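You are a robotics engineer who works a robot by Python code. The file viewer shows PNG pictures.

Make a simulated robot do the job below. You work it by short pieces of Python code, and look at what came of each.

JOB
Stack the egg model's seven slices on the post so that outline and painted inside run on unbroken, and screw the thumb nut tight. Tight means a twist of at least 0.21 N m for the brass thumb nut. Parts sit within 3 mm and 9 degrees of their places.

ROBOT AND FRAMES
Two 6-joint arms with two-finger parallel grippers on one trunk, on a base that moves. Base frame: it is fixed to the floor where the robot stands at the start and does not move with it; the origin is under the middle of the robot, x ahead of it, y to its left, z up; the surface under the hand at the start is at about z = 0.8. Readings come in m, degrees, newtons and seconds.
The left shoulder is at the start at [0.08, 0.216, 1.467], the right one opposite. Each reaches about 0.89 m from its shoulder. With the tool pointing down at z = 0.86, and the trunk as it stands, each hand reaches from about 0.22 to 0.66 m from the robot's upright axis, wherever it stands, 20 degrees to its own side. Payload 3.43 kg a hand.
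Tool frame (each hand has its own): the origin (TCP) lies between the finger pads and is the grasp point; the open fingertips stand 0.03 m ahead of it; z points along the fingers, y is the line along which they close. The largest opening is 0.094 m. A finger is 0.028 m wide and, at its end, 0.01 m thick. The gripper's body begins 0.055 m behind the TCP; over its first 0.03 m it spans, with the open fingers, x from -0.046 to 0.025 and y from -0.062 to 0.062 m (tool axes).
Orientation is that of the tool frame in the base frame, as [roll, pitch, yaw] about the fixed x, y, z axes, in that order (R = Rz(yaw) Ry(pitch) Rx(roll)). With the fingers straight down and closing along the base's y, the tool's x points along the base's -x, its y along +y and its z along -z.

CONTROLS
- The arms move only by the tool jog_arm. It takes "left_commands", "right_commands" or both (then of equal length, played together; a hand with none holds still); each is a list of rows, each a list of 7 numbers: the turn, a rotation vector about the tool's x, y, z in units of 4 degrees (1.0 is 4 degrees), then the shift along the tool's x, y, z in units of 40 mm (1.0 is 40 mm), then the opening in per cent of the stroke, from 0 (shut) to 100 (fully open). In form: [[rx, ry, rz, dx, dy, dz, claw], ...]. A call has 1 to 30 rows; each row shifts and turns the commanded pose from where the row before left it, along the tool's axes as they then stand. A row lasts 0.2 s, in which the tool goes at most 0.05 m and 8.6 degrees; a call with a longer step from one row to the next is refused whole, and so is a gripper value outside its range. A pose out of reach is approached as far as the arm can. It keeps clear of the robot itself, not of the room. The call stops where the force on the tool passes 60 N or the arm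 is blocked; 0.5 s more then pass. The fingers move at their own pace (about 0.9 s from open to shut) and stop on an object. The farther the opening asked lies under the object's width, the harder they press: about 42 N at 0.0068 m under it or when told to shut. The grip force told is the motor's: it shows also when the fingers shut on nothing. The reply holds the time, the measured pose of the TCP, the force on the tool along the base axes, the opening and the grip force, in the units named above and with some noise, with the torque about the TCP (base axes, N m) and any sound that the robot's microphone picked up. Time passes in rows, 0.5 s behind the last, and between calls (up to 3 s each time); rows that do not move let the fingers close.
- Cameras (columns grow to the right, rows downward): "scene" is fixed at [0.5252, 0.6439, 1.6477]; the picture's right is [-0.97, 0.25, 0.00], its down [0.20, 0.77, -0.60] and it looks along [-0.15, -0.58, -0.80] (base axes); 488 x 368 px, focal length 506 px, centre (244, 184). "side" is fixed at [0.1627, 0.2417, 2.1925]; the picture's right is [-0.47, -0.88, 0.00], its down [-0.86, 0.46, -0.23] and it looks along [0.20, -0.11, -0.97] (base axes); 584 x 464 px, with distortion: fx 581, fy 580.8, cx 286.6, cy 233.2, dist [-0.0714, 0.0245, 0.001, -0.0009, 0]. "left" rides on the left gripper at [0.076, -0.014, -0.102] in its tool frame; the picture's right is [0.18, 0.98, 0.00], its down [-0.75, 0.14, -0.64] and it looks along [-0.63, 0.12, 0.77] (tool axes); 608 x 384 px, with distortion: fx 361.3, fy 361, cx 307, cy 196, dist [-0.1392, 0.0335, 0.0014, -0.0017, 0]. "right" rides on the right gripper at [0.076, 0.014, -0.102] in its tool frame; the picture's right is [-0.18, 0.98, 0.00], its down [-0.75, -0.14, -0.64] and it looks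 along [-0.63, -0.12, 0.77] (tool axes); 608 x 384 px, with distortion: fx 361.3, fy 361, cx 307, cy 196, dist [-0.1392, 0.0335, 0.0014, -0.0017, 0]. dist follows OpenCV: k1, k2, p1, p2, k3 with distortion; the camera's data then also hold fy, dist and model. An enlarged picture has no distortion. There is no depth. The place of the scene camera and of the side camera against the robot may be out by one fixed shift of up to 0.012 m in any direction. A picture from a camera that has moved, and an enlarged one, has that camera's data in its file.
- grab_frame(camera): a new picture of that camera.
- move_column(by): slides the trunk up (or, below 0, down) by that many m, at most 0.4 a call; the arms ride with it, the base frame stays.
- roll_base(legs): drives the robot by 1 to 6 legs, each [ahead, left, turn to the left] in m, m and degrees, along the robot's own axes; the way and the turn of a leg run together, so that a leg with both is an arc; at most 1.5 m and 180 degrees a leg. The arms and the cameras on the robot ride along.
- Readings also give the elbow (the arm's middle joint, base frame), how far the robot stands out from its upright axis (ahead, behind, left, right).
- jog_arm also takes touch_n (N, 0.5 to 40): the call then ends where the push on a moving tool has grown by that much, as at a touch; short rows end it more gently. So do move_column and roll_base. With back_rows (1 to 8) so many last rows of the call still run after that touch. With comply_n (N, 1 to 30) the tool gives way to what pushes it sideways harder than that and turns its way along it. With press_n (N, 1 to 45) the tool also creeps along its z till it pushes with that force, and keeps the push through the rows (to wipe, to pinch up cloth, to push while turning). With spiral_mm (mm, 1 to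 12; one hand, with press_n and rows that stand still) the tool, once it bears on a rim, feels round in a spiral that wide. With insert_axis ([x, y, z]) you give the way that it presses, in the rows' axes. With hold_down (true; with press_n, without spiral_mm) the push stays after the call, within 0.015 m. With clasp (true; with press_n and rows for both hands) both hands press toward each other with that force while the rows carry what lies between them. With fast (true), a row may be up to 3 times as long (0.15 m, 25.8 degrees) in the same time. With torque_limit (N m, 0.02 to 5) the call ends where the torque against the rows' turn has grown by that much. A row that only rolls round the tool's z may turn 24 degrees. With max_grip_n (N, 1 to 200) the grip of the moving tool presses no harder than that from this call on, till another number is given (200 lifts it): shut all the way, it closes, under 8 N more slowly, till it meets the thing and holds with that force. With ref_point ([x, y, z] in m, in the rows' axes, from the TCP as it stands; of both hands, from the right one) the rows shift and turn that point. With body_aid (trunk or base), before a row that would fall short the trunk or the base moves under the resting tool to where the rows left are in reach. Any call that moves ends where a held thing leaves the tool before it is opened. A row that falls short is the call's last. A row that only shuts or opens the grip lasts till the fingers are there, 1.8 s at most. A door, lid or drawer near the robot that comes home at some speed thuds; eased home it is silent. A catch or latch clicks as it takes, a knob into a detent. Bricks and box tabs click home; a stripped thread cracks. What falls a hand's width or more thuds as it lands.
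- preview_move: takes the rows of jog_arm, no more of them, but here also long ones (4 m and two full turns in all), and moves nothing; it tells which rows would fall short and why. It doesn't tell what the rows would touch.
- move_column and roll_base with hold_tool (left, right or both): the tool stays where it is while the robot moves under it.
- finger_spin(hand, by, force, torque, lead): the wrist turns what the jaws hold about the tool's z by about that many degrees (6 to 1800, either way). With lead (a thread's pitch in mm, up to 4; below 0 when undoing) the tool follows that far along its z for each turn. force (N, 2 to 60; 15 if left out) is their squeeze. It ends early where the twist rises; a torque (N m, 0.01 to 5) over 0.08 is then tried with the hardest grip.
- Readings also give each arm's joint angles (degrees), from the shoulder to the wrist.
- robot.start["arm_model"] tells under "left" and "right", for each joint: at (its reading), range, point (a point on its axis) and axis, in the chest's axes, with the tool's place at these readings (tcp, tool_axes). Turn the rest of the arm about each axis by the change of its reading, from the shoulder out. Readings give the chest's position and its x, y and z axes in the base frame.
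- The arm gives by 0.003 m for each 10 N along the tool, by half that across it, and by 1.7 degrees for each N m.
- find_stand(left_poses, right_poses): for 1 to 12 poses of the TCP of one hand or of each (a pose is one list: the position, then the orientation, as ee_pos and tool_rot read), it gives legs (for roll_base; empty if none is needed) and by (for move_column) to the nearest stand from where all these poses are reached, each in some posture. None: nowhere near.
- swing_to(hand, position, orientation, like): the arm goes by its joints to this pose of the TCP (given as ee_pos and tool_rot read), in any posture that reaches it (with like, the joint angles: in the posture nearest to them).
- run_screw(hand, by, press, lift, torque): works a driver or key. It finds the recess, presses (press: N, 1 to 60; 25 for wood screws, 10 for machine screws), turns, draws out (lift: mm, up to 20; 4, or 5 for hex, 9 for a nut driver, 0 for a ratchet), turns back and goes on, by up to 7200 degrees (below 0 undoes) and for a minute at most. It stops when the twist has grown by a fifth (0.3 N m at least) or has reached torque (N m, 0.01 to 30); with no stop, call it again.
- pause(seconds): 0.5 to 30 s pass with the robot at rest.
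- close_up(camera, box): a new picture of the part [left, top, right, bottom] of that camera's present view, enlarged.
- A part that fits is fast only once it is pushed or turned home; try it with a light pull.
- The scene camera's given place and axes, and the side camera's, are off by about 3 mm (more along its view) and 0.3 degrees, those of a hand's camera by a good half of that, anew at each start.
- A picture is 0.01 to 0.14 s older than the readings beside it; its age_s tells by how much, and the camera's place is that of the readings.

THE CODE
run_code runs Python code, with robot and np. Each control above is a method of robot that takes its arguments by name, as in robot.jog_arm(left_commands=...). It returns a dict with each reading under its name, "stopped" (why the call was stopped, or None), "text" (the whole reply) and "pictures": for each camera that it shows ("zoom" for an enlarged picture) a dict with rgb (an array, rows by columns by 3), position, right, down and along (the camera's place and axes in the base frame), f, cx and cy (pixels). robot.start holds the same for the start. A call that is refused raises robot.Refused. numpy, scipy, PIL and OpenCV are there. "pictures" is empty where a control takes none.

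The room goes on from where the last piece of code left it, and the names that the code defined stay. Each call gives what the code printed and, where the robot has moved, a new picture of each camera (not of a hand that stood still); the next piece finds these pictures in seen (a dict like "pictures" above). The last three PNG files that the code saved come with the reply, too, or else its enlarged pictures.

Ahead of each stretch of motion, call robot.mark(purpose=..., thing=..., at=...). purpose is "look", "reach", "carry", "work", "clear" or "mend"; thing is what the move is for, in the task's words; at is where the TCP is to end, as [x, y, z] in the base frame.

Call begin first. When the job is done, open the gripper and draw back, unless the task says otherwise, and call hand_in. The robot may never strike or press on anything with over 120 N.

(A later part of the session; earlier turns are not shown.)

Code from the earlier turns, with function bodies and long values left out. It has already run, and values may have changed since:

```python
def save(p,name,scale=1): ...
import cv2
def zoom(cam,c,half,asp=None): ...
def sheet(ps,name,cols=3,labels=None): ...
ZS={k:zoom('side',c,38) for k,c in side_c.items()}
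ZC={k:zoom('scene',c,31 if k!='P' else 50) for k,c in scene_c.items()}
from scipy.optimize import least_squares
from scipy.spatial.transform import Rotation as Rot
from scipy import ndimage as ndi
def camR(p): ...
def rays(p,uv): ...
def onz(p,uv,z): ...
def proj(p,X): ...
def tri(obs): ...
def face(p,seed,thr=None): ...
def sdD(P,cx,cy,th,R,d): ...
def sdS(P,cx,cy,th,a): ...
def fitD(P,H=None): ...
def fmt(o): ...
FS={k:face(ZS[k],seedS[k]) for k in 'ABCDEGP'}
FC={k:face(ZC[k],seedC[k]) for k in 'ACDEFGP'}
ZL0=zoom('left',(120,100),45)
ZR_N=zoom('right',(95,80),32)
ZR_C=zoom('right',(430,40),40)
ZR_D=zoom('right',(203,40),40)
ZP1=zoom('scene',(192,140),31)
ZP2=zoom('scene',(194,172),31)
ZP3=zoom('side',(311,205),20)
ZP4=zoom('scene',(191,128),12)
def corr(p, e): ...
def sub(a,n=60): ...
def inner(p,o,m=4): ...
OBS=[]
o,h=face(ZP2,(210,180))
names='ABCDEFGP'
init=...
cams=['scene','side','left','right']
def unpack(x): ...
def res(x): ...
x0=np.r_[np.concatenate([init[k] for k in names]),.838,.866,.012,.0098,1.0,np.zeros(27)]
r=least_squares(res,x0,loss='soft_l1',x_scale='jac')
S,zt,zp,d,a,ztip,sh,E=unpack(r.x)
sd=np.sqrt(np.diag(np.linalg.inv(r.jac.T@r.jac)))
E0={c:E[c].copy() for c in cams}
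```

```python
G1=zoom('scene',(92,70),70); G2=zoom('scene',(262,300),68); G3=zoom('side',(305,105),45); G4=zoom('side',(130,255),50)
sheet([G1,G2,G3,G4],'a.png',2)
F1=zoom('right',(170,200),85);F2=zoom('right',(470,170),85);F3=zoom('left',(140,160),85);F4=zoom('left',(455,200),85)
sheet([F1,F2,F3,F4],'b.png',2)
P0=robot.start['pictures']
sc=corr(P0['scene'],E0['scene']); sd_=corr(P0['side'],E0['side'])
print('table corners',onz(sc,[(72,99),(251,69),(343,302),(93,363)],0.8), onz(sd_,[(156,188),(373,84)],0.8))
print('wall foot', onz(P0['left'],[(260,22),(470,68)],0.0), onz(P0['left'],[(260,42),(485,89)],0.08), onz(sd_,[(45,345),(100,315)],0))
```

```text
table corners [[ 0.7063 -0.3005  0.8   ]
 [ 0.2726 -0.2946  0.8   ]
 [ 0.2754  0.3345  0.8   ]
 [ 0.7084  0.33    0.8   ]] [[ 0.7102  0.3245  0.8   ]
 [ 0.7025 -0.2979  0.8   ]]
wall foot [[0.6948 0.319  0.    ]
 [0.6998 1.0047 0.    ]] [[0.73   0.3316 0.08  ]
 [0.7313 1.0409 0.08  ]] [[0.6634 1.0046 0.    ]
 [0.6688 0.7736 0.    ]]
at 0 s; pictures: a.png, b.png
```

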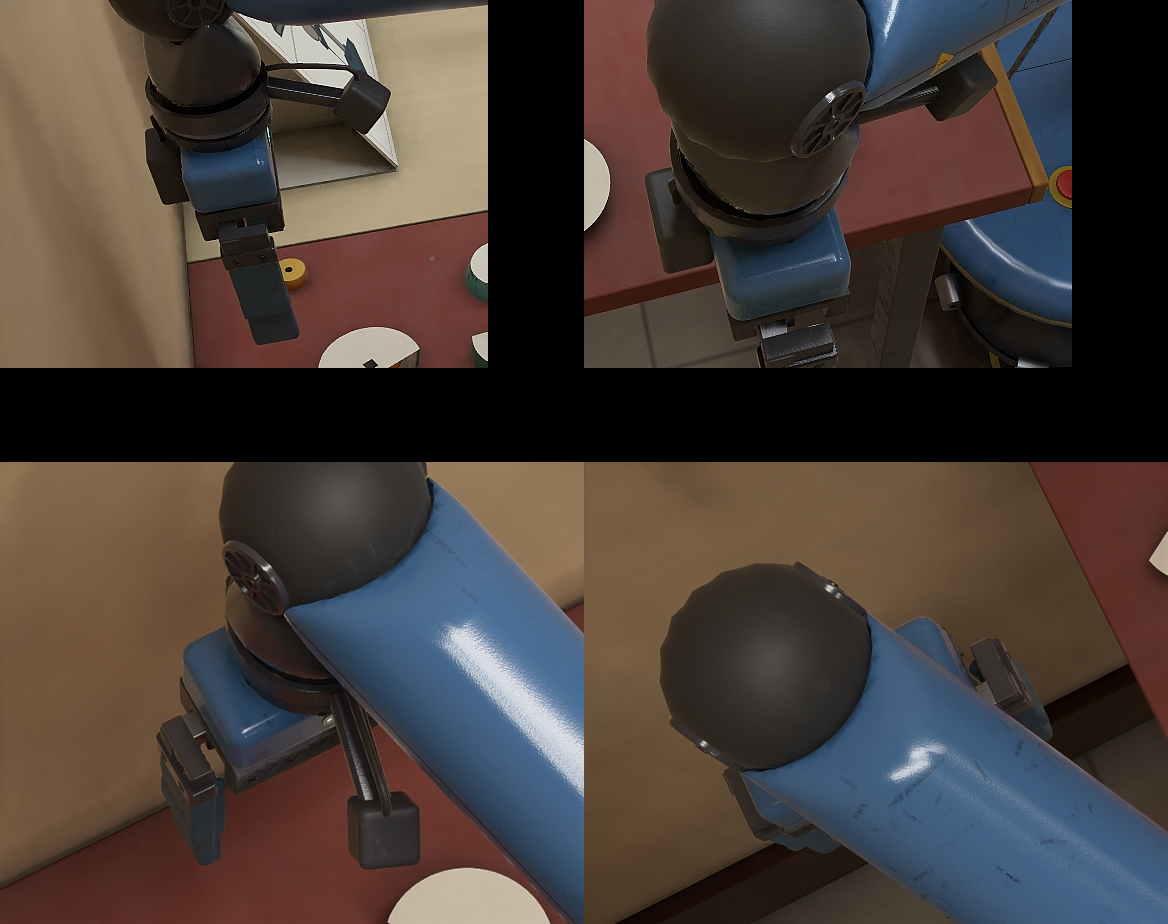

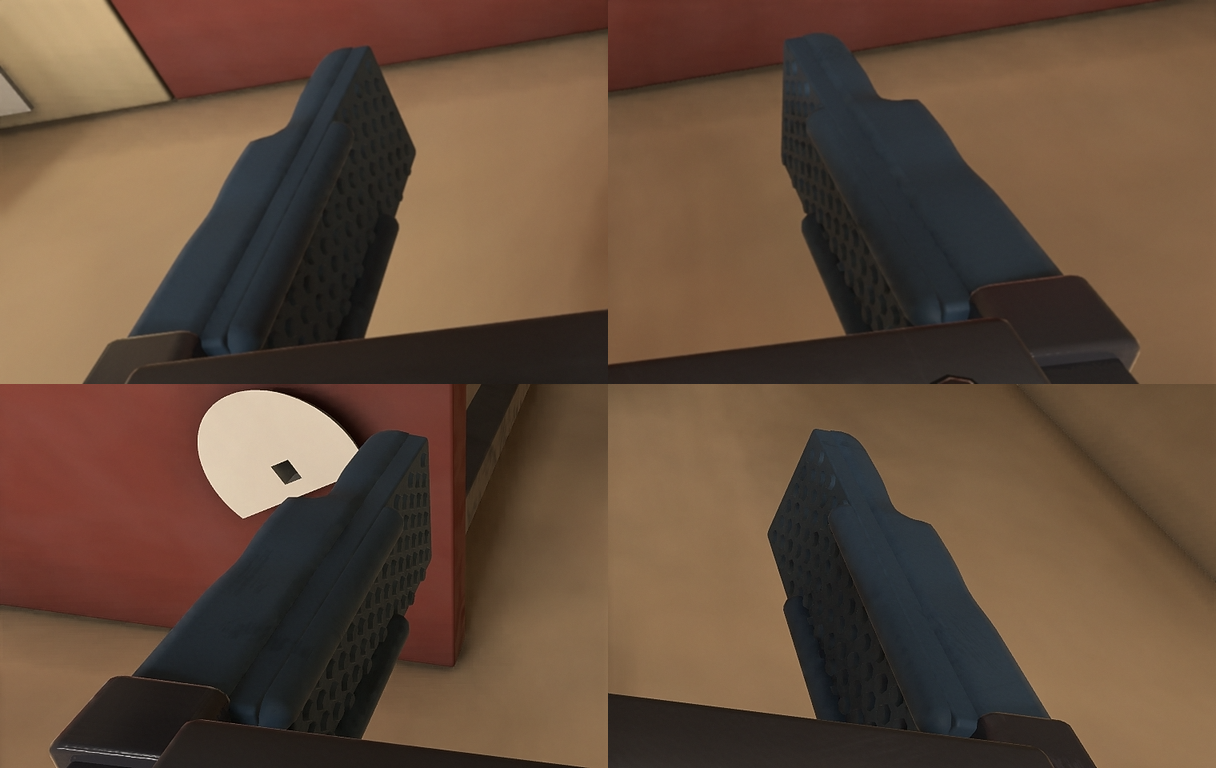

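```python
st=robot.start
def Rrpy(a): return Rot.from_euler('xyz',a,degrees=True).as_matrix()
def onplane(p,uv,p0,n):
    d=rays(p,uv); o=np.array(p['position']); return o+d*(((np.array(p0)-o)@n)/(d@n))[:,None]
Rd=Rrpy([180,0,180])
for hand,(Fa,ua),(Fb,ub) in (('right',(F1,[(369,47),(416,152)]),(F2,[(785-608,40),(782-608,160)])),('left',(F3,[(427,437-384),(432,556-384)]),(F4,[(815-608,430-384),(768-608,535-384)]))):
    T=np.array(st[hand+'_ee_pos']); 
    for F,u,s in ((Fa,ua,-1),(Fb,ub,1)):
        print(hand,(onplane(F,u,T+Rd[:,1]*0.047*s,Rd[:,1])-T)@Rd)
T=np.array(st['right_ee_pos'])
g1=corr(G1,E0['scene']); g3=corr(G3,E0['side'])
camp=T+Rd@[0.076,0.014,-0.102]
print('cam proj',proj(g1,camp),proj(g3,camp))
print('cam centre',(tri([(g1,(362,101)),(g3,(384,829-462))])[0]-T)@Rd)
print('cam sil',(onplane(g1,[(335,108),(365,133),(390,93),(361,69)],T+Rd[:,1]*0.026,Rd[:,1])-T)@Rd)
print('box',(onplane(g1,[(146,135),(148,170),(160,200)],T+Rd[:,1]*0.015,Rd[:,1])-T)@Rd)
print('finger',(onplane(g1,[(256,345),(299,336)],T+Rd[:,1]*0.057,Rd[:,1])-T)@Rd)
# post
zp4=corr(ZP4,E0['scene']); zp2=corr(ZP2,E0['scene']); zp3=corr(ZP3,E0['side'])
Pc=S['P'][:2]
print('post front face',onplane(zp4,[(806-584,704-462),(877-584,692-462),(808-584,675-462),(859-584,667-462)],[0,Pc[1]+0.0045,0],np.array([0,1,0])))
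print('thread',onplane(zp4,[(796-584,600-462),(848-584,595-462),(801-584,565-462),(838-584,564-462)],[0,Pc[1],0],np.array([0,1,0])))
print('post foot',onz(zp2,[(832-584,183),(857-584,179)],zp),onz(zp3,[(263,727-462),(285,765-462),(323,745-462)],zp))
# thickness
zd=corr(ZC['D'],E0['scene']); th=np.radians(S['D'][2]); n=np.array([np.cos(th),np.sin(th),0]); t=np.array([-n[1],n[0],0])
c0=np.r_[S['D'][:2],0]
Q=onplane(zd,[(1153-976,257),(1338-976,148),(1171-976,281),(1336-976,184)],c0+n*d,n); print(Q[:,2],np.hypot((Q-c0)@t,d))
# nut
zn=corr(ZR_N,E0['right']); zc=corr(ZC['N'],E0['scene'])
Nn,e=tri([(zn,(918-608,210)),(zc,(733.5-488,917-736))]); print('nut',Nn,e)
print(np.linalg.norm(onz(zn,[(832-608,178),(890-608,131),(1002-608,237),(950-608,286),(898-608,205),(938-608,215)],Nn[2])-onz(zn,[(918-608,210)],Nn[2]),axis=1))
print('base',onz(corr(ZS['P'],E0['side']),[(707-584,1180-924),(1041-584,1180-924),(873-584,1018-924)],0.82))
```

```text
right [[ 0.0089 -0.047   0.0318]
 [-0.0182 -0.047   0.0317]]
right [[ 0.0129  0.047   0.0234]
 [-0.0135  0.047   0.0237]]
left [[ 0.0159 -0.047   0.0195]
 [-0.0093 -0.047   0.0202]]
left [[ 0.0099  0.047   0.0307]
 [-0.0179  0.047   0.0311]]
cam proj [[353.573  112.5429]] [[380.9591 361.8499]]
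cam centre [ 0.0819  0.0165 -0.1112]
cam sil [[ 0.0662  0.026  -0.1163]
 [ 0.0801  0.026  -0.0954]
 [ 0.0989  0.026  -0.1204]
 [ 0.0853  0.026  -0.1395]]
box [[-0.0424  0.015  -0.1106]
 [-0.0485  0.015  -0.0861]
 [-0.0482  0.015  -0.0629]]
finger [[-0.0163  0.057   0.0311]
 [ 0.0116  0.057   0.0303]]
post front face [[0.4743 0.0214 0.964 ]
 [0.4658 0.0214 0.9637]
 [0.4736 0.0214 0.9688]
 [0.4676 0.0214 0.9685]]
thread [[0.4734 0.0169 0.9768]
 [0.4673 0.0169 0.976 ]
 [0.4723 0.0169 0.9823]
 [0.468  0.0169 0.9814]]
post foot [[0.4746 0.0211 0.8467]
 [0.4662 0.0216 0.8467]] [[0.4753 0.0213 0.8467]
 [0.4659 0.0212 0.8467]
 [0.466  0.0121 0.8467]]
[0.8181 0.8174 0.8013 0.8001] [0.0423 0.0421 0.0384 0.0385]
nut [ 0.6204 -0.2542  0.811 ] [0.00012667857811730435, 0.00012667857811718674]
[0.0142 0.0141 0.0141 0.0143 0.0033 0.0034]
base [[ 0.5012  0.0762  0.82  ]
 [ 0.4382 -0.0421  0.82  ]
 [ 0.5297 -0.0151  0.82  ]]
at 0 s; pictures: none, as the robot has not moved
```

```python
AM=st['arm_model']; CH=np.array(st['chest position'])
def fk(hand,q,chest=None,pts=False):
    m=AM[hand]; R=np.eye(3); t=np.zeros(3); P=[]
    ch=CH if chest is None else chest
    for i in range(7):
        p=np.array(m['point'][i]); P.append(R@p+t+ch)
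        ax=np.array(m['axis'][i])
        if not ax.any(): continue
        Ri=Rot.from_rotvec(ax/np.linalg.norm(ax)*np.radians(q[i]-m['at'][i])).as_matrix()
        t=R@(p-Ri@p)+t; R=R@Ri
    pos=R@np.array(m['tcp'])+t+ch; Rt=R@np.array(m['tool_axes']).T
    return (pos,Rt,P) if pts else (pos,Rt)
IDX=[0,1,3,4,5,6]
def ik(hand,p,R,q0,chest=None,it=60):
    m=AM[hand]; q=np.array(q0,float)
    for _ in range(it):
        Rr=np.eye(3); t=np.zeros(3); ax=[];pp=[]
        for i in IDX:
            pi=np.array(m['point'][i]); a_=np.array(m['axis'][i]); a_=a_/np.linalg.norm(a_)
            ax.append(Rr@a_); pp.append(Rr@pi+t)
            Ri=cv2.Rodrigues(a_*np.radians(q[i]-m['at'][i]))[0]; t=Rr@(pi-Ri@pi)+t; Rr=Rr@Ri
        pos=Rr@np.array(m['tcp'])+t; Rt=Rr@np.array(m['tool_axes']).T
        e=np.r_[p-(CH if chest is None else chest)-pos,Rot.from_matrix(R@Rt.T).as_rotvec()]
        if np.linalg.norm(e)<1e-6: break
        J=np.array([np.r_[np.cross(a_,pos-p_),a_] for a_,p_ in zip(ax,pp)]).T
        dq=np.linalg.solve(J.T@J+1e-5*np.eye(6),J.T@e); dq*=min(1,0.4/max(1e-9,abs(dq).max()))
        q[IDX]+=np.degrees(dq)
    rg=np.array(m['range'])[IDX]; mar=np.minimum(q[IDX]-rg[:,0],rg[:,1]-q[IDX]).min()
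    return q,(mar if np.linalg.norm(e)<1e-3 else -999)
def Rlean(lean,phi):
    # wrist leans toward heading 'lean' by phi; tool x (camera) is on the far, upper side
    l=np.array([np.cos(np.radians(lean)),np.sin(np.radians(lean)),0]); f=np.radians(phi); u=np.array([0,0,1.])
    z=-l*np.sin(f)-u*np.cos(f); x=-l*np.cos(f)+u*np.sin(f)
    return np.c_[x,np.cross(z,x),z]
Q0={h:np.array(AM[h]['at']) for h in AM}
def wrapq(q): 
    q=q.copy(); q[6]=(q[6]+180)%360-180; return q
for hand in ('left','right'):
  for fl in (90,-90):
    for phi in (45,30,0):
      for z in (0.865,1.02):
        q,m=ik(hand,np.r_[Pc,z],Rlean(fl,phi),Q0[hand]); print('post',hand,fl,phi,z,np.round(wrapq(q)),round(m))
for k in 'ADBECFG':
  for hand in ('left','right'):
    for fl in (90,-90):
      phi={'A':45,'D':45,'B':35,'E':25}.get(k,0)
      lean=S[k][2]+fl-180
      q,m=ik(hand,np.r_[S[k][:2],0.83],Rlean(lean,phi),Q0[hand]); print(k,hand,fl,round(lean),np.round(wrapq(q)),round(m),fk(hand,q,pts=True)[2][5])
```

```text
post left 90 45 0.865 [ -8.   9.   0.  69.  46. -76.  87.] 39
post left 90 45 1.02 [ -8.   7.   0. 100.  45. -96. 107.] 19
post left 90 30 0.865 [-14.   9.   0.  75.  30. -78.  99.] 37
post left 90 30 1.02 [ -14.    9.    0.  103.   30. -102.  113.] 13
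post left 90 0 0.865 [-27.  14.   0.  73.   0. -87. 117.] 28
post left 90 0 1.02 [ -27.   16.    0.   99.    0. -114.  117.] 1
post left -90 45 0.865 [-41.  42.   0.  15. -32. -90. -39.] -999
post left -90 45 1.02 [ -41.   28.    0.   69.  -39. -123.  -63.] -8
post left -90 30 0.865 [-38.  27.   0.  48. -23. -94. -50.] 21
post left -90 30 1.02 [ -38.   23.    0.   82.  -28. -122.  -64.] -7
post left -90 0 0.865 [-27.  14.   0.  73.   0. -87. -63.] 28
post left -90 0 1.02 [ -27.   16.    0.   99.    0. -114.  -63.] 1
post right 90 45 0.865 [-44.  54.   0.  -8. -29. -82. -31.] -999
post right 90 45 1.02 [ -44.   32.    0.   62.  -37. -123.  -59.] -8
post right 90 30 0.865 [-41.  32.   0.  39. -22. -92. -46.] 23
post right 90 30 1.02 [ -41.   27.    0.   77.  -26. -121.  -60.] -6
post right 90 0 0.865 [-31.  17.   0.  69.   0. -86. -59.] 29
post right 90 0 1.02 [ -31.   18.    0.   95.    0. -113.  -59.] 2
post right -90 45 0.865 [-13.  10.   0.  67.  46. -72.  90.] 43
post right -90 45 1.02 [-13.   8.   0.  99.  44. -93. 110.] 22
post right -90 30 0.865 [-18.  10.   0.  73.  29. -75. 103.] 40
post right -90 30 1.02 [ -18.   10.    0.  101.   29. -100.  116.] 15
post right -90 0 0.865 [-31.  17.   0.  69.   0. -86. 121.] 29
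post right -90 0 1.02 [ -31.   18.    0.   95.    0. -113.  121.] 2
A left 90 -58 [ -8.  48.   0.   5. -30. -86. -39.] -999 [0.5986 0.1435 1.0288]
A left -90 -238 [ 21.  28.   0.  32.  52. -62.  74.] 30 [0.5109 0.3817 0.975 ]
A right 90 -58 [-31.  44.   0.  22.  38. -72.  77.] -999 [0.5548 0.0683 1.0684]
A right -90 -238 [-54.  46.   0.  22. -32. -90. -58.] -999 [0.4123 0.2458 1.0904]
D left 90 26 [ -24.   40.    0.   29.   27. -101.   46.] -999 [ 0.5801 -0.0033  1.0675]
D left -90 -154 [-48.  45.   0.   6. -54. -51. -71.] -999 [ 0.4141 -0.1592  1.0045]
D right 90 26 [ -15.   42.    0.   22.   -7. -108.  -10.] -999 [ 0.602  -0.0791  1.0502]
D right -90 -154 [ -5.   5.   0.  67.  29. -32. 140.] 32 [ 0.4358 -0.1831  0.9749]
B left 90 65 [  21.   10.    0.   65.   24. -101.   42.] 14 [0.4509 0.361  0.998 ]
B left -90 -115 [-14.  -9.   0.  87. -36. -73. -92.] 42 [0.3506 0.1484 0.998 ]
B right 90 65 [ -57.   44.    0.   26.   -4. -104.   -7.] -999 [0.3836 0.2564 1.0828]
B right -90 -115 [-53.  22.   0.  48.  11. -36. 161.] 11 [0.3504 0.1483 0.9979]
E left 90 -173 [ -52.   18.    0.   57.  -24.  -64. -112.] 51 [ 0.3541 -0.1328  1.0158]
E left -90 -353 [-36.  50.   0.   3.  17. -72.  35.] -999 [ 0.5058 -0.0963  1.0361]
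E right 90 -173 [ -17.   -9.    0.   90.   -5.  -56. -169.] -19 [ 0.3539 -0.1328  1.0157]
E right -90 -353 [-13.  21.   0.  53.   3. -98.   6.] 17 [ 0.5259 -0.1111  1.0158]
C left 90 -145 [ -17.   53.    0.   -2.    0.  -52. -129.] -999 [0.597  0.0624 1.0546]
C left -90 -325 [-17.  57.   0. -10.   0. -47.  51.] -999 [0.5908 0.0642 1.0596]
C right 90 -145 [-27.  39.   0.  32.   0. -72. 172.] -999 [0.5703 0.0296 1.0749]
C right -90 -325 [-27.  44.   0.  22.   0. -66.  -8.] -999 [0.5764 0.0327 1.071 ]
F left 90 84 [-50.  40.   0.  26.   0. -66. 134.] -999 [ 0.4254 -0.1938  1.0497]
F left -90 -96 [-50.  43.   0.  20.   0. -63. -46.] -999 [ 0.4273 -0.1959  1.0477]
F right 90 84 [ -1.   1.   0.  83.   0. -84. -83.] 31 [ 0.4376 -0.2082  1.035 ]
F right -90 -96 [ -1.   1.   0.  83.   0. -84.  97.] 31 [ 0.4376 -0.2082  1.035 ]
G left 90 -151 [ -28.   -7.    0.   92.    0.  -85. -123.] 30 [0.3463 0.0722 1.035 ]
G left -90 -331 [-28.  -7.   0.  92.   0. -85.  57.] 30 [0.3462 0.0721 1.035 ]
G right 90 -151 [ -47.    7.    0.   76.    0.  -83. -162.] -26 [0.3462 0.0721 1.035 ]
G right -90 -331 [-47.   7.   0.  76.   0. -83.  18.] 32 [0.3462 0.0721 1.035 ]
at 0 s; pictures: none, as the robot has not moved
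```

```python
from scipy.spatial.transform import Slerp
UP=np.array([0,0,1.])
CMD={h:dict(p=fk(h,Q0[h])[0],R=Rd.copy(),g=100.) for h in AM}
LAST={'r':st}; LOG=[]
def dirv(a): return np.array([np.cos(np.radians(a)),np.sin(np.radians(a)),0])
def grasp_pose(H,th,w,fl,phi,u,c=0.002):
    lean=th+fl-180; R=Rlean(lean,phi)
    corner=np.array(H)+dirv(lean)*u+UP*c-dirv(th)*(w/2-0.012)
    return corner-R@[-0.0135,0,0.03],R
def curve(pts,rad=0.04):
    pts=[np.array(p,float) for p in pts]; out=[pts[0]]
    for i in range(1,len(pts)-1):
        a,b,c=pts[i-1],pts[i],pts[i+1]; la=np.linalg.norm(b-a); lc=np.linalg.norm(c-b)
        r_=rad[i-1] if hasattr(rad,'__len__') else rad
        p1=b+(a-b)/la*min(r_,la*(0.5 if i>1 else 0.9)); p2=b+(c-b)/lc*min(r_,lc*(0.5 if i<len(pts)-2 else 0.9))
        for t in np.linspace(0,1,12): out.append((1-t)**2*p1+2*t*(1-t)*b+t*t*p2)
    out.append(pts[-1]); out=np.array(out)
    s=np.r_[0,np.cumsum(np.linalg.norm(np.diff(out,axis=0),axis=1))]+np.arange(len(out))*1e-12
    return lambda x:np.array([np.interp(x*s[-1],s,out[:,k]) for k in range(3)])
def sm(x,a,b):
    t=np.clip((x-a)/(b-a),0,1); return t if (a==0 and b==1) else 0.6*t+0.4*t*t*(3-2*t)
def plan(hand,pts,R1=None,g1=None,rad=0.04,rs=(0,1),gs=(0,1),v=0.04,w=7.5,n=None,Rf=None,start=None):
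    c=start or CMD[hand]; f=curve([c['p']]+list(pts),rad); R0=c['R']; R1=R0 if R1 is None else R1; g0=c['g']; g1=g0 if g1 is None else g1
    rv=Rot.from_matrix(R0.T@R1).as_rotvec()
    RF=Rf or (lambda t:R0@Rot.from_rotvec(rv*t).as_matrix())
    xs=np.linspace(0,1,201); P=np.array([f(x) for x in xs]); Rs=Rot.from_matrix([RF(sm(x,*rs)) for x in xs])
    cost=np.maximum(np.linalg.norm(np.diff(P,axis=0),axis=1)/v,np.degrees((Rs[:-1].inv()*Rs[1:]).magnitude())/w)+1e-9
    C=np.r_[0,np.cumsum(cost)]
    if n is None: n=int(np.ceil(C[-1]+(2 if C[-1]>2 else 0.5)))
    wt=np.minimum(1,np.minimum(np.arange(1,n+1),np.arange(n,0,-1))/3.); tt=np.cumsum(wt)/wt.sum()
    X=np.interp(tt*C[-1],C,xs)
    return [dict(p=f(x),R=RF(sm(x,*rs)),g=g0+(g1-g0)*float(np.clip((x-gs[0])/(gs[1]-gs[0]),0,1))) for x in X]
def rows_of(hand,path,start=None):
    c=start or CMD[hand]; rows=[]
    for s in path:
        rows.append([float(x) for x in np.r_[np.degrees(Rot.from_matrix(c['R'].T@s['R']).as_rotvec())/4,c['R'].T@(s['p']-c['p'])/0.04,np.clip(s['g'],0,100)]]); c=s
    return rows
def check(hand,path,dz=0,q=None,pr=True):
    q=np.array(LAST['r'][hand+'_joint angles']) if q is None else q; ms=[]; qs=[]
    for s in path:
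        q,m=ik(hand,s['p'],s['R'],q,chest=np.array(LAST['r']['chest position'])+UP*dz); ms.append(int(round(m))); qs.append(q)
    if pr: print(hand,len(path),'margins',ms,'q',np.round(q))
    return qs
def report(r,hands):
    LAST['r']=r
    print('t',r['time_s'],'stopped:',r['stopped'],'chest',r['chest position'])
    for h in hands:
        p=np.array(r[h+'_ee_pos']); R=Rrpy(r[h+'_tool_rot'])
        print(' ',h,p,'err mm',np.round((p-CMD[h]['p'])*1e3,1),'deg',np.round(np.degrees(Rot.from_matrix(R@CMD[h]['R'].T).as_rotvec()),2),'F',r[h+'_contact_force'],'T',r[h+'_wrist_torque'],'gap',r[h+'_finger_gap'],r[h+'_grasp_force'],'q',r[h+'_joint angles'])
    LOG.append(({h:dict(CMD[h]) for h in CMD},{k:v for k,v in r.items() if k!='pictures'}))
def go(paths,**kw):
    args={h+'_commands':rows_of(h,p) for h,p in paths.items()}
    r=robot.jog_arm(**args,**kw)
    for h,p in paths.items(): CMD[h]=dict(p[-1])
    report(r,paths); return r
def column(by,**kw):
    r=robot.move_column(by=by,**kw)
    for h in CMD:
        if kw.get('hold_tool') not in (h,'both'): CMD[h]=dict(CMD[h],p=CMD[h]['p']+UP*by)
    report(r,CMD); return r
def gp(gap): return gap/0.094*100
ZT=0.800
pA,RA=grasp_pose(np.r_[S['A'][:2],ZT],S['A'][2],S['A'][3]+0.012,90,25,0.011)
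print(pA)
for hz in (0.12,0.09,0.06,0.03,0.0):
    path=plan('left',[pA+UP*hz],RA,gp(0.075)); check('left',path)
    print(hz,robot.preview_move(left_commands=rows_of('left',path))['text'])
for dz in (-0.06,-0.08,-0.1): print(dz,ik('left',pA,RA,Q0['left'],CH+UP*dz))
pD,RD=grasp_pose(np.r_[S['D'][:2],ZT],S['D'][2],S['D'][3]+0.012,-90,25,0.011)
path=plan('right',[pD+UP*0.06],RD,gp(0.078)); check('right',path);print(ik('right',pD,RD,check('right',path,pr=False)[-1]))
for dz in (0,-0.02,-0.04):
    p,R=grasp_pose(np.r_[Pc,0.995],180,0.05,90,25,0.011); print(dz,ik('left',p,R,Q0['left'],CH+UP*dz))
```

```text
[0.5817 0.2417 0.8349]
left 11 margins [0, 0, 1, 2, 2, 4, 5, 7, 9, 11, 12] q [  -5.   34.    0.   54.  -20. -103.  -55.]
0.12 every row is in reach
left 11 margins [0, 1, 2, 3, 5, 6, 8, 11, 14, 17, 18] q [ -5.  35.   0.  46. -20. -97. -53.]
0.09 every row is in reach
left 11 margins [1, 2, 3, 5, 7, 9, 12, 15, 20, 23, 26] q [ -5.  39.   0.  35. -20. -89. -50.]
0.06 every row is in reach
left 11 margins [1, 2, 4, 7, 9, 12, 16, 20, 26, 21, -999] q [ -5.  56.   0.  -6. -21. -67. -42.]
0.03 left hand would fall short: row 11 (row 11: the arm is stretched; short by 0.004 m and 1.0 degrees; the last pose is in reach with the trunk moved by -0.1 m; with body_aid the robot looks for a place from which the rows are in reach)
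left 11 margins [1, 3, 5, 8, 12, 15, 20, 26, 21, -999, -999] q [ -5.  40.   0.  23. -19. -79. -47.]
0.0 left hand would fall short: row 10, 11 (row 10: the arm is stretched; short by 0.016 m and 4.0 degrees; the last pose is in reach with the trunk moved by -0.15 m; with body_aid the robot looks for a place from which the rows are in reach)
-0.06 (array([ -5.0505,  38.744 ,   0.    ,  34.6194, -19.8269, -88.9837, -50.2968]), np.float64(26.016306178627104))
-0.08 (array([ -5.0501,  36.2784,   0.    ,  42.9676, -19.8879, -94.517 , -52.2956]), np.float64(20.482969791775673))
-0.1 (array([ -5.0496,  34.813 ,   0.    ,  49.2878, -20.0859, -99.0797, -53.9667]), np.float64(15.920266628684146))
right 23 margins [12, 12, 13, 14, 15, 16, 17, 19, 20, 22, 24, 26, 28, 30, 32, 34, 37, 39, 37, 29, 22, 17, 15] q [ -6.   8.   0.  83.   9. -68. 157.]
(array([ -5.5134,  10.3688,   0.    ,  68.8073,  10.4069, -56.0751, 155.1846]), np.float64(16.81542488318965))
0 (array([ -14.0992,   11.9501,    0.    ,  102.1921,   25.2604, -106.0801,  112.9247]), np.float64(8.919940377914301))
-0.02 (array([ -14.0987,   12.9853,    0.    ,  104.5608,   25.7257, -109.1529,  114.4612]), np.float64(5.847130010074466))
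-0.04 (array([ -14.0982,   14.1962,    0.    ,  106.7358,   26.286 , -112.1963,  116.0473]), np.float64(2.803679298269657))
at 0 s; pictures: scene, side
```

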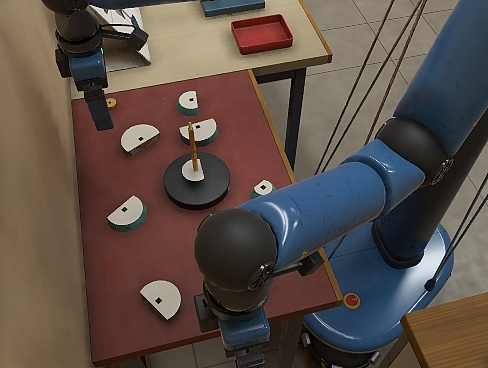

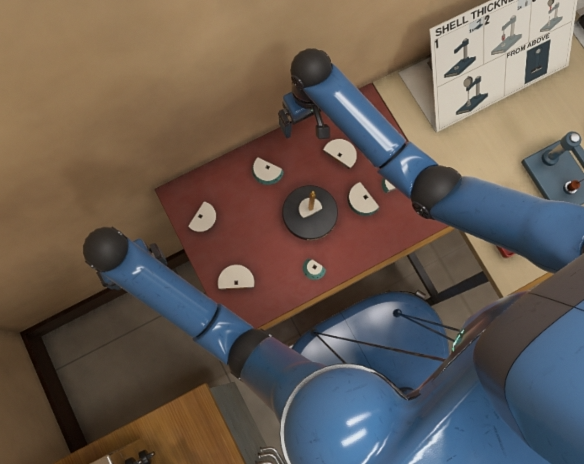

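```python
robot.mark(purpose='reach',thing='first (lowest) egg slice',at=[float(x) for x in pA])
column(-0.06)
path=plan('left',[pA+UP*0.075,pA+UP*0.04],RA,gp(0.074),rad=0.06,rs=(0,0.9),gs=(0.1,0.8),v=0.035); check('left',path)
print(robot.preview_move(left_commands=rows_of('left',path))['text'])
r=go({'left':path}); print(r['text']); print(r['pictures'].keys())
pl=robot.grab_frame(camera='left')['pictures']['left']
uv=proj(pl,np.r_[S['A'][:2],zt]-dirv(S['A'][2])*0.01)[0]; print(uv)
ZA1=zoom('left',uv,85); save(ZA1,'a.png',2)
print((ZA1['position']-np.array(r['left_ee_pos']))@Rrpy(r['left_tool_rot']),(ZA1['position']-CMD['left']['p'])@CMD['left']['R'])
print((ZL0['position']-np.array(st['left_ee_pos']))@Rd,(ZL0['position']-fk('left',Q0['left'])[0])@Rd)
```

```text
t 1.3 stopped: None chest [0.0004, -0.0002, 1.4075]
  left [0.482  0.4191 0.9672] err mm [ 1.4 -0.8 -0.3] deg [0. 0. 0.] F [0.4, 0.4, -0.5] T [-0.01, -0.03, -0.03] gap 0.0941 0.1 q [26.9, 17.9, 0.0, 97.0, 0.0, -114.8, -26.9]
  right [ 0.6126 -0.0452  0.9693] err mm [ 1.  -0.5  1.9] deg [0. 0. 0.] F [-0.1, 0.5, 0.1] T [0.0, -0.03, -0.01] gap 0.0941 0.1 q [-17.8, 35.6, 0.0, 68.2, 0.0, -103.8, 17.8]
left 12 margins [1, 1, 1, 1, 2, 2, 3, 4, 6, 10, 14, 16] q [ -5.  35.   0.  49. -20. -99. -54.]
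every row is in reach
t 4.1 stopped: None chest [0.0005, 0.0001, 1.4075]
  left [0.5816 0.243  0.875 ] err mm [-0.1  1.3  0.1] deg [-0.05  0.08 -0.32] F [-0.3, -0.1, 0.1] T [0.04, -0.02, 0.01] gap 0.074 0.0 q [-5.0, 34.7, 0.0, 49.5, -20.2, -99.1, -54.3]
time_s: 4.1
left_ee_pos: [0.5816, 0.243, 0.875]
left_tool_rot: [-179.9, -25.0, 121.2]
left_contact_force: [-0.3, -0.1, 0.1]
left_wrist_torque: [0.04, -0.02, 0.01]
left_finger_gap: 0.074
left_grasp_force: 0.0
left_joint angles: [-5.0, 34.7, 0.0, 49.5, -20.2, -99.1, -54.3]
left_elbow: [0.3166, 0.1934, 1.1301]
right_ee_pos: [0.6114, -0.0446, 0.9688]
right_tool_rot: [180.0, 0.0, 180.0]
right_contact_force: [0.0, -0.5, -1.6]
right_wrist_torque: [-0.01, 0.0, 0.01]
right_finger_gap: 0.0941
right_grasp_force: 0.0
right_joint angles: [-17.8, 35.6, 0.0, 68.2, 0.0, -103.8, 17.8]
right_elbow: [0.3116, -0.1397, 1.1319]
left joints allow a turn about the tool's z of: [110.0, -220.0]
trunk travel left (down, up): [-0.738, 0.102]
robot x, y, heading: [0.004, 0.0027, -0.1]
stands out: [0.677, 0.332, 0.305, 0.304]
chest position: [0.0005, 0.0001, 1.4075]
chest axes: [[1.0, 0.0001, -0.0004], [-0.0001, 1.0, -0.0003], [0.0004, 0.0003, 1.0]]
dict_keys([])
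[307.8235 133.8846]
[ 0.0747 -0.0149 -0.1014] [ 0.0759 -0.014  -0.101 ]
[ 0.0748 -0.014  -0.1029] [ 0.075  -0.0141 -0.1021]
at 4 s; pictures: scene, right, left, side, a.png
```

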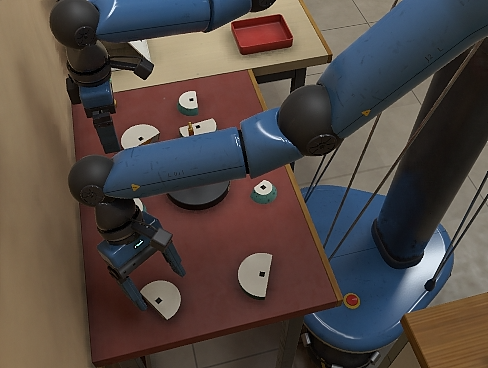

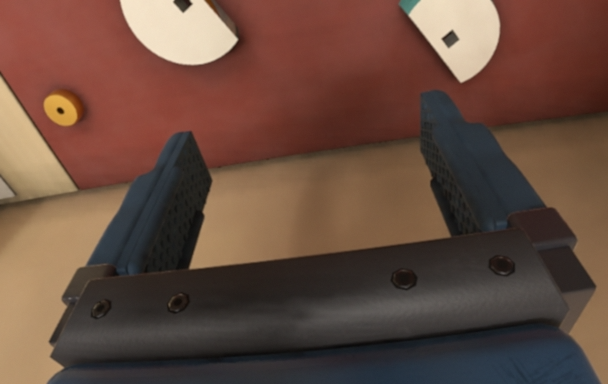

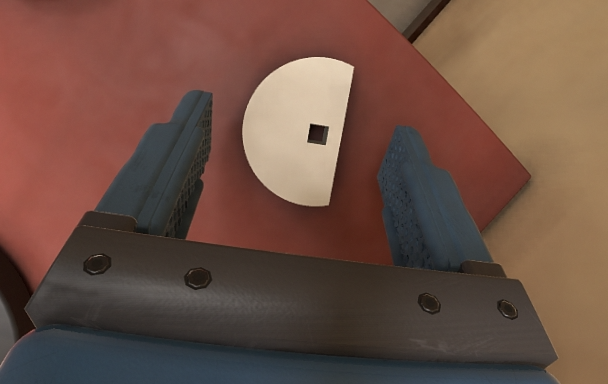

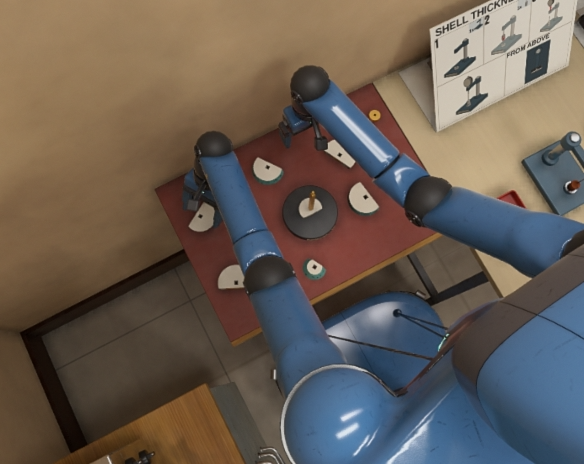

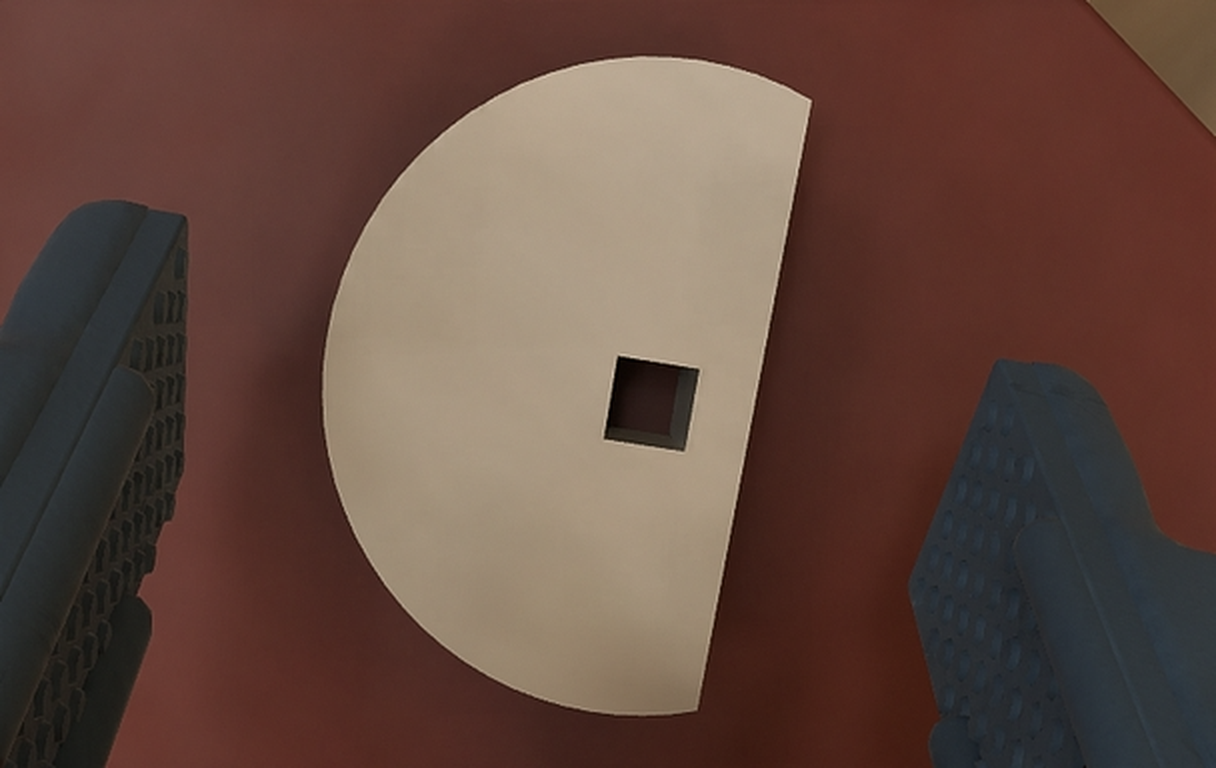

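```python
MOUNT={}
for h,s in (('left',-1),('right',1)):
    pos=np.array([0.076,0.014*s,-0.102]); al=np.array([-0.6311,-0.1185*s,0.7666]); al/=np.linalg.norm(al)
    ri=np.cross(al,[0,0,1.]); ri/=np.linalg.norm(ri); dn=np.cross(al,ri); MOUNT[h]=(pos,np.array([ri,dn,al]))
print(MOUNT['left'][1],camR(ZA1)@Rrpy(r['left_tool_rot']),camR(ZL0)@Rd)
def toolest(h,r,pic=None):
    pf,Rf=fk(h,r[h+'_joint angles'],np.array(r['chest position']))
    Rs=[Rrpy(r[h+'_tool_rot'])]; ps=[np.array(r[h+'_ee_pos']),pf]
    if pic is not None: Rs.append(camR(pic).T@MOUNT[h][1])
    R=Rot.from_matrix(Rs).mean().as_matrix()
    if pic is not None: ps.append(np.array(pic['position'])-R@MOUNT[h][0])
    return np.mean(ps,0),R,np.array(ps)
def hcam(h,pic,p,R,e):
    q=dict(pic); pos,M=MOUNT[h]; M=Rot.from_rotvec(e[3:]).as_matrix()@M@R.T
    q['right'],q['down'],q['along']=M; q['position']=p+R@(pos+e[:3]); return q
STOPS={'L0':('left',)+toolest('left',st,ZL0)[:2],'R0':('right',)+toolest('right',st,ZR_C)[:2],'L1':('left',)+toolest('left',r,ZA1)[:2]}
print(toolest('left',r,ZA1)[2],CMD['left']['p'])
RD1=zoom('right',(180,45),45); RC1=zoom('right',(452,45),45); RN1=zoom('right',(62,107),32)
STOPS['R1']=('right',)+toolest('right',r,RD1)[:2]; print(toolest('right',r,RD1)[2],CMD['right']['p'])
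CB=zoom('scene',(255,275),31); CG=zoom('scene',(263,190),31); SF=zoom('side',(375,115),38)
sheet([RD1,RC1,RN1,CB,CG,SF],'a.png',3)
OB=[({'left':'L0','right':'R0'}.get(c,c),p,k,o,h) for c,p,k,o,h in OBS]
def addobs(c,p,k,seed,thr=None,keep=None,hole=True):
    o,h=face(p,seed,thr); o=inner(p,o)
    if keep is not None: o=o[keep(o)]
    OB.append((c,p,k,sub(o),sub(h,24) if hole else None))
addobs('L1',ZA1,'A',(240,190),thr=105); addobs('scene',CB,'B',(210,184)); addobs('scene',CG,'G',(275,185))
```

```text
[[ 0.1845  0.9828 -0.    ]
 [-0.7534  0.1415 -0.6421]
 [-0.6311  0.1185  0.7666]] [[ 0.1849  0.9828  0.    ]
 [-0.7544  0.142  -0.6409]
 [-0.6299  0.1185  0.7676]] [[ 0.1841  0.9829 -0.0009]
 [-0.7537  0.1406 -0.642 ]
 [-0.6309  0.1189  0.7667]]
[[0.5816 0.243  0.875 ]
 [0.5819 0.2419 0.8763]
 [0.5812 0.2418 0.8739]] [0.5817 0.2417 0.8749]
[[ 0.6114 -0.0446  0.9688]
 [ 0.6118 -0.045   0.9695]
 [ 0.6114 -0.0443  0.9687]] [ 0.6116 -0.0447  0.9674]
at 4 s; pictures: a.png
```

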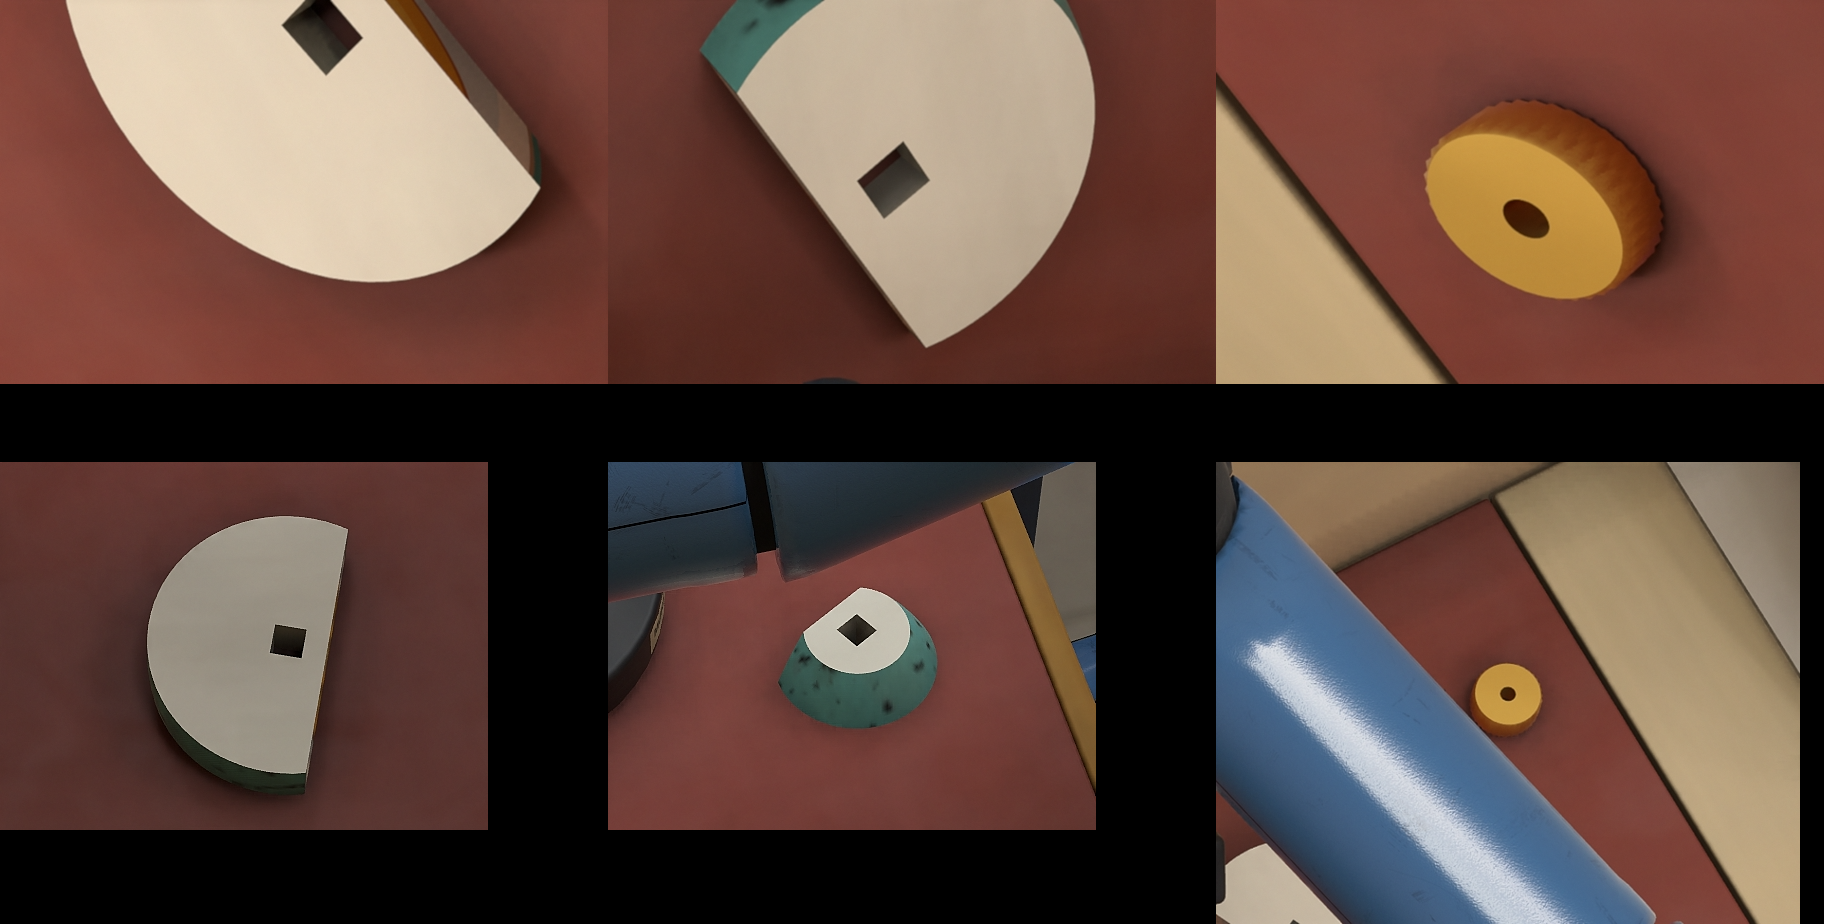

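```python
addobs('R1',RD1,'D',(230,130),thr=150,keep=lambda o:~((o[:,0]>270)&(o[:,0]<372)&(o[:,1]<85)),hole=False)
addobs('R1',RC1,'C',(400,120),thr=125,keep=lambda o:o[:,1]>95)
# point observations: (cam, pic, name, uv, sigma px)
PO=[('side',ZP3,'tip',(321,546.5-462),.7),('scene',ZP4,'tip',(819.5-584,564.5-462),1),
    ('R0',ZR_N,'nut',(918-608,210.5),.7),('R1',RN1,'nut',(1526.5-1216,218.5),.7),('scene',ZC['N'],'nut',(733.5-488,917.5-736),.5),('side',SF,'nut',(1508-1216,694-462),.5)]
# fingertip corners: (hand,pic,sx,y,uv)
FO=[('right',F1,1,-.047,(369,47)),('right',F1,-1,-.047,(416,152)),('right',F2,1,.047,(785-608,40)),('right',F2,-1,.047,(782-608,160)),
    ('left',F3,1,-.047,(427,437-384)),('left',F3,-1,-.047,(432,556-384)),('left',F4,1,.047,(815-608,430-384)),('left',F4,-1,.047,(768-608,535-384)),
    ('left',ZA1,1,-.037,(187/2,214/2)),('left',ZA1,1,.037,(998/2,360/2)),('left',ZA1,-1,.037,(908/2,585/2))]
def unpack2(x,stops):
    S,zt,zp,d,a,ztip,sh,E=unpack(x[:64]); nut=x[64:67]; wx,fz=x[67:69]
    N={k:x[69+6*i:75+6*i] for i,k in enumerate(stops)}
    return dict(S=S,zt=zt,zp=zp,d=d,a=a,ztip=ztip,sh=sh,E=E,nut=nut,wx=wx,fz=fz,N=N)
def getcam(U,c,p):
    if c in('scene','side'): return corr(p,U['E'][c]+np.r_[U['sh'],0,0,0])
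    h,tp,tR=STOPS[c]; n=U['N'].get(c,np.zeros(6))
    return hcam(h,p,tp+n[:3],Rot.from_rotvec(n[3:]).as_matrix()@tR,U['E'][h])
def res2(x,stops):
    U=unpack2(x,stops); out=[U['sh']/0.007,[(U['fz']-0.03)/0.0007]]
    for c in cams:
        s=1 if c in('scene','side') else .55
        out+= [U['E'][c][:3]/(0.003*s),U['E'][c][3:]/(np.radians(.3)*s)]
    for k in stops: out+=[U['N'][k][:3]/0.0004,U['N'][k][3:]/np.radians(.04)]
    rb=lambda v:np.sign(v)*np.sqrt(2*(np.sqrt(1+v*v)-1))
    for c,p,k,o,h in OB:
        q=getcam(U,c,p); z=U['zp'] if k=='P' else U['zt']; s=U['S'][k]
        out.append(rb(sdD(onz(q,o,z),s[0],s[1],np.radians(s[2]),s[3],U['d'])/0.0004))
        if h is not None: out.append(rb(sdS(onz(q,h,z),s[0],s[1],np.radians(s[2]),U['a'])/0.0005))
    for c,p,k,uv,sg in PO:
        X={'tip':np.r_[U['S']['P'][:2],U['ztip']],'nut':U['nut']}[k]
        out.append((proj(getcam(U,c,p),X)[0]-uv)/sg)
    for h,p,sx,y,uv in FO:
        out.append((proj(hcam(h,p,np.zeros(3),np.eye(3),U['E'][h]),[sx*U['wx'],y,U['fz']])[0]-uv)/2.0)
    return np.concatenate(out)
XB=np.r_[np.concatenate([S[k] for k in names]),zt,zp,d,a,ztip,sh,np.zeros(24),Nn,0.013,0.03]
def bundle():
    global XB,U
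    stops=list(STOPS); x=np.r_[XB,np.zeros(69+6*len(stops)-len(XB))]
    rr=least_squares(res2,x,args=(stops,),x_scale='jac',max_nfev=12); XB=rr.x; U=unpack2(XB,stops)
    sd=np.sqrt(np.diag(np.linalg.inv(rr.jac.T@rr.jac)))
    for k in names: print(k,U['S'][k])
    print({k:np.round(U[k],4).tolist() for k in('zt','zp','d','a','ztip','sh','nut','wx','fz')},'cost',round(rr.cost,1),'sd post',sd[28:30],sd[32],sd[36])
    for c in cams: print(c,U['E'][c][:3],np.degrees(U['E'][c][3:]))
    for k in stops: print(k,np.round(U['N'][k][:3]*1e3,2),end='; ')
    print('finger res',np.round(rr.fun[-2*len(FO):]*2,1))
bundle()
```

```text
A [ 0.5847  0.2587 31.5784  0.0379]
B [  0.3984   0.255  154.8644   0.0428]
C [  0.62     0.0552 -54.9771   0.0353]
D [  0.5646  -0.1193 116.3864   0.0424]
E [  0.4385  -0.1227 -82.6966   0.0404]
F [  0.4363  -0.2091 174.1016   0.0283]
G [  0.3441   0.0716 -60.9146   0.0183]
P [  0.4687   0.0166 179.9862   0.0276]
{'zt': 0.8155, 'zp': 0.8448, 'd': 0.012, 'a': 0.0098, 'ztip': 0.9803, 'sh': [0.0045, -0.0037, -0.0075], 'nut': [0.6196, -0.2544, 0.809], 'wx': 0.0134, 'fz': 0.0297} cost 127.3 sd post [0.0004 0.0004] 0.000769990725295316 0.000711577867397367
scene [-0.0002 -0.0016 -0.0029] [0.5962 0.1217 0.0019]
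side [0.001  0.001  0.0015] [0.0344 0.0743 0.0652]
left [0.0002 0.002  0.0012] [-0.0618 -0.0429  0.1447]
right [ 0.0011 -0.0006  0.0013] [-0.1776 -0.2191  0.1248]
L0 [-0.09 -0.19 -0.05]; R0 [-0.42 -0.06  0.08]; L1 [0.44 0.31 0.44]; R1 [ 0.05 -0.05 -0.45]; finger res [-0.4  0.2 -0.1  1.7  0.6  1.   0.6 -0.8  1.4  0.5 -0.1  2.  -1.4 -1.3 -0.9 -1.2  1.6  0.9 -1.5 -1.1 -0.9 -0.3]
at 4 s; pictures: none, as the robot has not moved
```

```python
def rim(c,p,k):
    im=ndi.gaussian_filter(np.asarray(p['rgb']).astype(float),(0.7,0.7,0)); q=getcam(U,c,p); s=U['S'][k]
    m=((im[...,1]-im[...,0])>-0.25*im[...,0]).astype(np.uint8)
    n,lab=cv2.connectedComponents(m); uv=proj(q,np.r_[s[:2],U['zt']]-dirv(s[2])*0.012)[0].astype(int)
    cs,_=cv2.findContours((lab==lab[uv[1],uv[0]]).astype(np.uint8),cv2.RETR_EXTERNAL,cv2.CHAIN_APPROX_NONE); o=cs[0][:,0,:]+0.5
    P=onz(q,o,0.798)[:,:2]-s[:2]; v=q['position'][:2]-s[:2]; v/=np.linalg.norm(v); rr=np.linalg.norm(P,axis=1)
    o=o[(P@v/rr>0.15)&(P@dirv(s[2])[:2]<0.008)&(rr<0.046)&(abs(rr-np.median(rr[(P@v/rr>0.5)&(rr<0.046)]))<0.0015)]
    f=least_squares(lambda x:np.linalg.norm(onz(q,o,x[0])[:,:2]-s[:2],axis=1)-x[1],[0.798,0.04],loss='soft_l1',f_scale=2e-4)
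    print(c,k,f.x,len(o),np.std(f.fun))
for k,p in (('C',ZC['C']),('E',ZC['E']),('F',ZC['F']),('G',CG)): rim('scene',p,k)
for k in 'CEG': rim('side',ZS[k],k)
s=U['S']['B']; n=dirv(s[2]); t=dirv(s[2]-90); cq=getcam(U,'scene',CB)
print(onplane(cq,[(306.5,772.5-462),(304.5,793.5-462)],np.r_[s[:2],0]+t*0.0409,t))
```

```text
scene C [0.7979 0.0402] 284 0.0001444662462076012
scene E [0.7976 0.0431] 160 0.00022133797428911583
scene F [0.7987 0.0354] 123 0.00018232957810682924
scene G [0.7977 0.0285] 170 0.00010871107296403638
side C [0.7976 0.0402] 223 0.00014457363985778478
side E [0.7961 0.0425] 249 0.00020499261761274727
side G [0.7973 0.0285] 182 0.0001315875534753191
[[0.4047 0.2972 0.8151]
 [0.4048 0.2972 0.7998]]
at 4 s; pictures: none, as the robot has not moved
```

```python
ZT=0.7977; TH=0.0179
def hold(hand,g,n=1,start=None):
    c=start or CMD[hand]; return [dict(c,g=g) for _ in range(n)]
s=U['S']['A']; pA,RA=grasp_pose(np.r_[s[:2],ZT],s[2],s[3]+0.012,90,25,0.011,c=0.0025)
p_,R_=STOPS['L1'][1:]; CMD['left']['p']=(CMD['left']['p']+2*p_)/3
path=plan('left',[pA],RA,gp(0.064),v=0.012); path+=hold('left',0,3,path[-1])
r=go({'left':path},max_grip_n=25)
print(r['text'])
ZA2=zoom('left',(322,145),110); save(ZA2,'a.png',2)
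```

```text
t 6.8 stopped: None chest [0.0006, -0.0002, 1.4075]
  left [0.5811 0.2418 0.8339] err mm [ 1.4 -0.3  0.8] deg [-0.01  0.21 -0.29] F [0.8, -0.2, 0.0] T [-0.01, -0.02, 0.05] gap 0.0488 24.4 q [-5.1, 38.7, 0.0, 34.6, -19.9, -89.1, -50.4]
time_s: 6.8
left_ee_pos: [0.5811, 0.2418, 0.8339]
left_tool_rot: [-179.8, -25.1, 121.2]
left_contact_force: [0.8, -0.2, 0.0]
left_mean force: [-0.35, 0.27, 0.12]
left_wrist_torque: [-0.01, -0.02, 0.05]
left_finger_gap: 0.0488
left_grasp_force: 24.4
left_joint angles: [-5.1, 38.7, 0.0, 34.6, -19.9, -89.1, -50.4]
left_elbow: [0.3366, 0.1945, 1.1483]
right_ee_pos: [0.6114, -0.0449, 0.9687]
right_tool_rot: [180.0, 0.0, 180.0]
right_contact_force: [0.4, -0.7, 0.7]
right_mean force: [0.38, 0.14, 0.13]
right_wrist_torque: [-0.03, 0.04, 0.02]
right_finger_gap: 0.0941
right_grasp_force: 0.1
right_joint angles: [-17.8, 35.6, 0.0, 68.1, 0.0, -103.8, 17.8]
right_elbow: [0.3116, -0.1397, 1.1319]
left joints allow a turn about the tool's z of: [120.0, -220.0]
trunk travel left (down, up): [-0.738, 0.102]
robot x, y, heading: [0.004, 0.0027, -0.1]
stands out: [0.679, 0.332, 0.305, 0.304]
chest position: [0.0006, -0.0002, 1.4075]
chest axes: [[1.0, 0.0, -0.0004], [0.0, 1.0, 0.0], [0.0004, 0.0, 1.0]]
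at 7 s; pictures: scene, left, side, a.png
```

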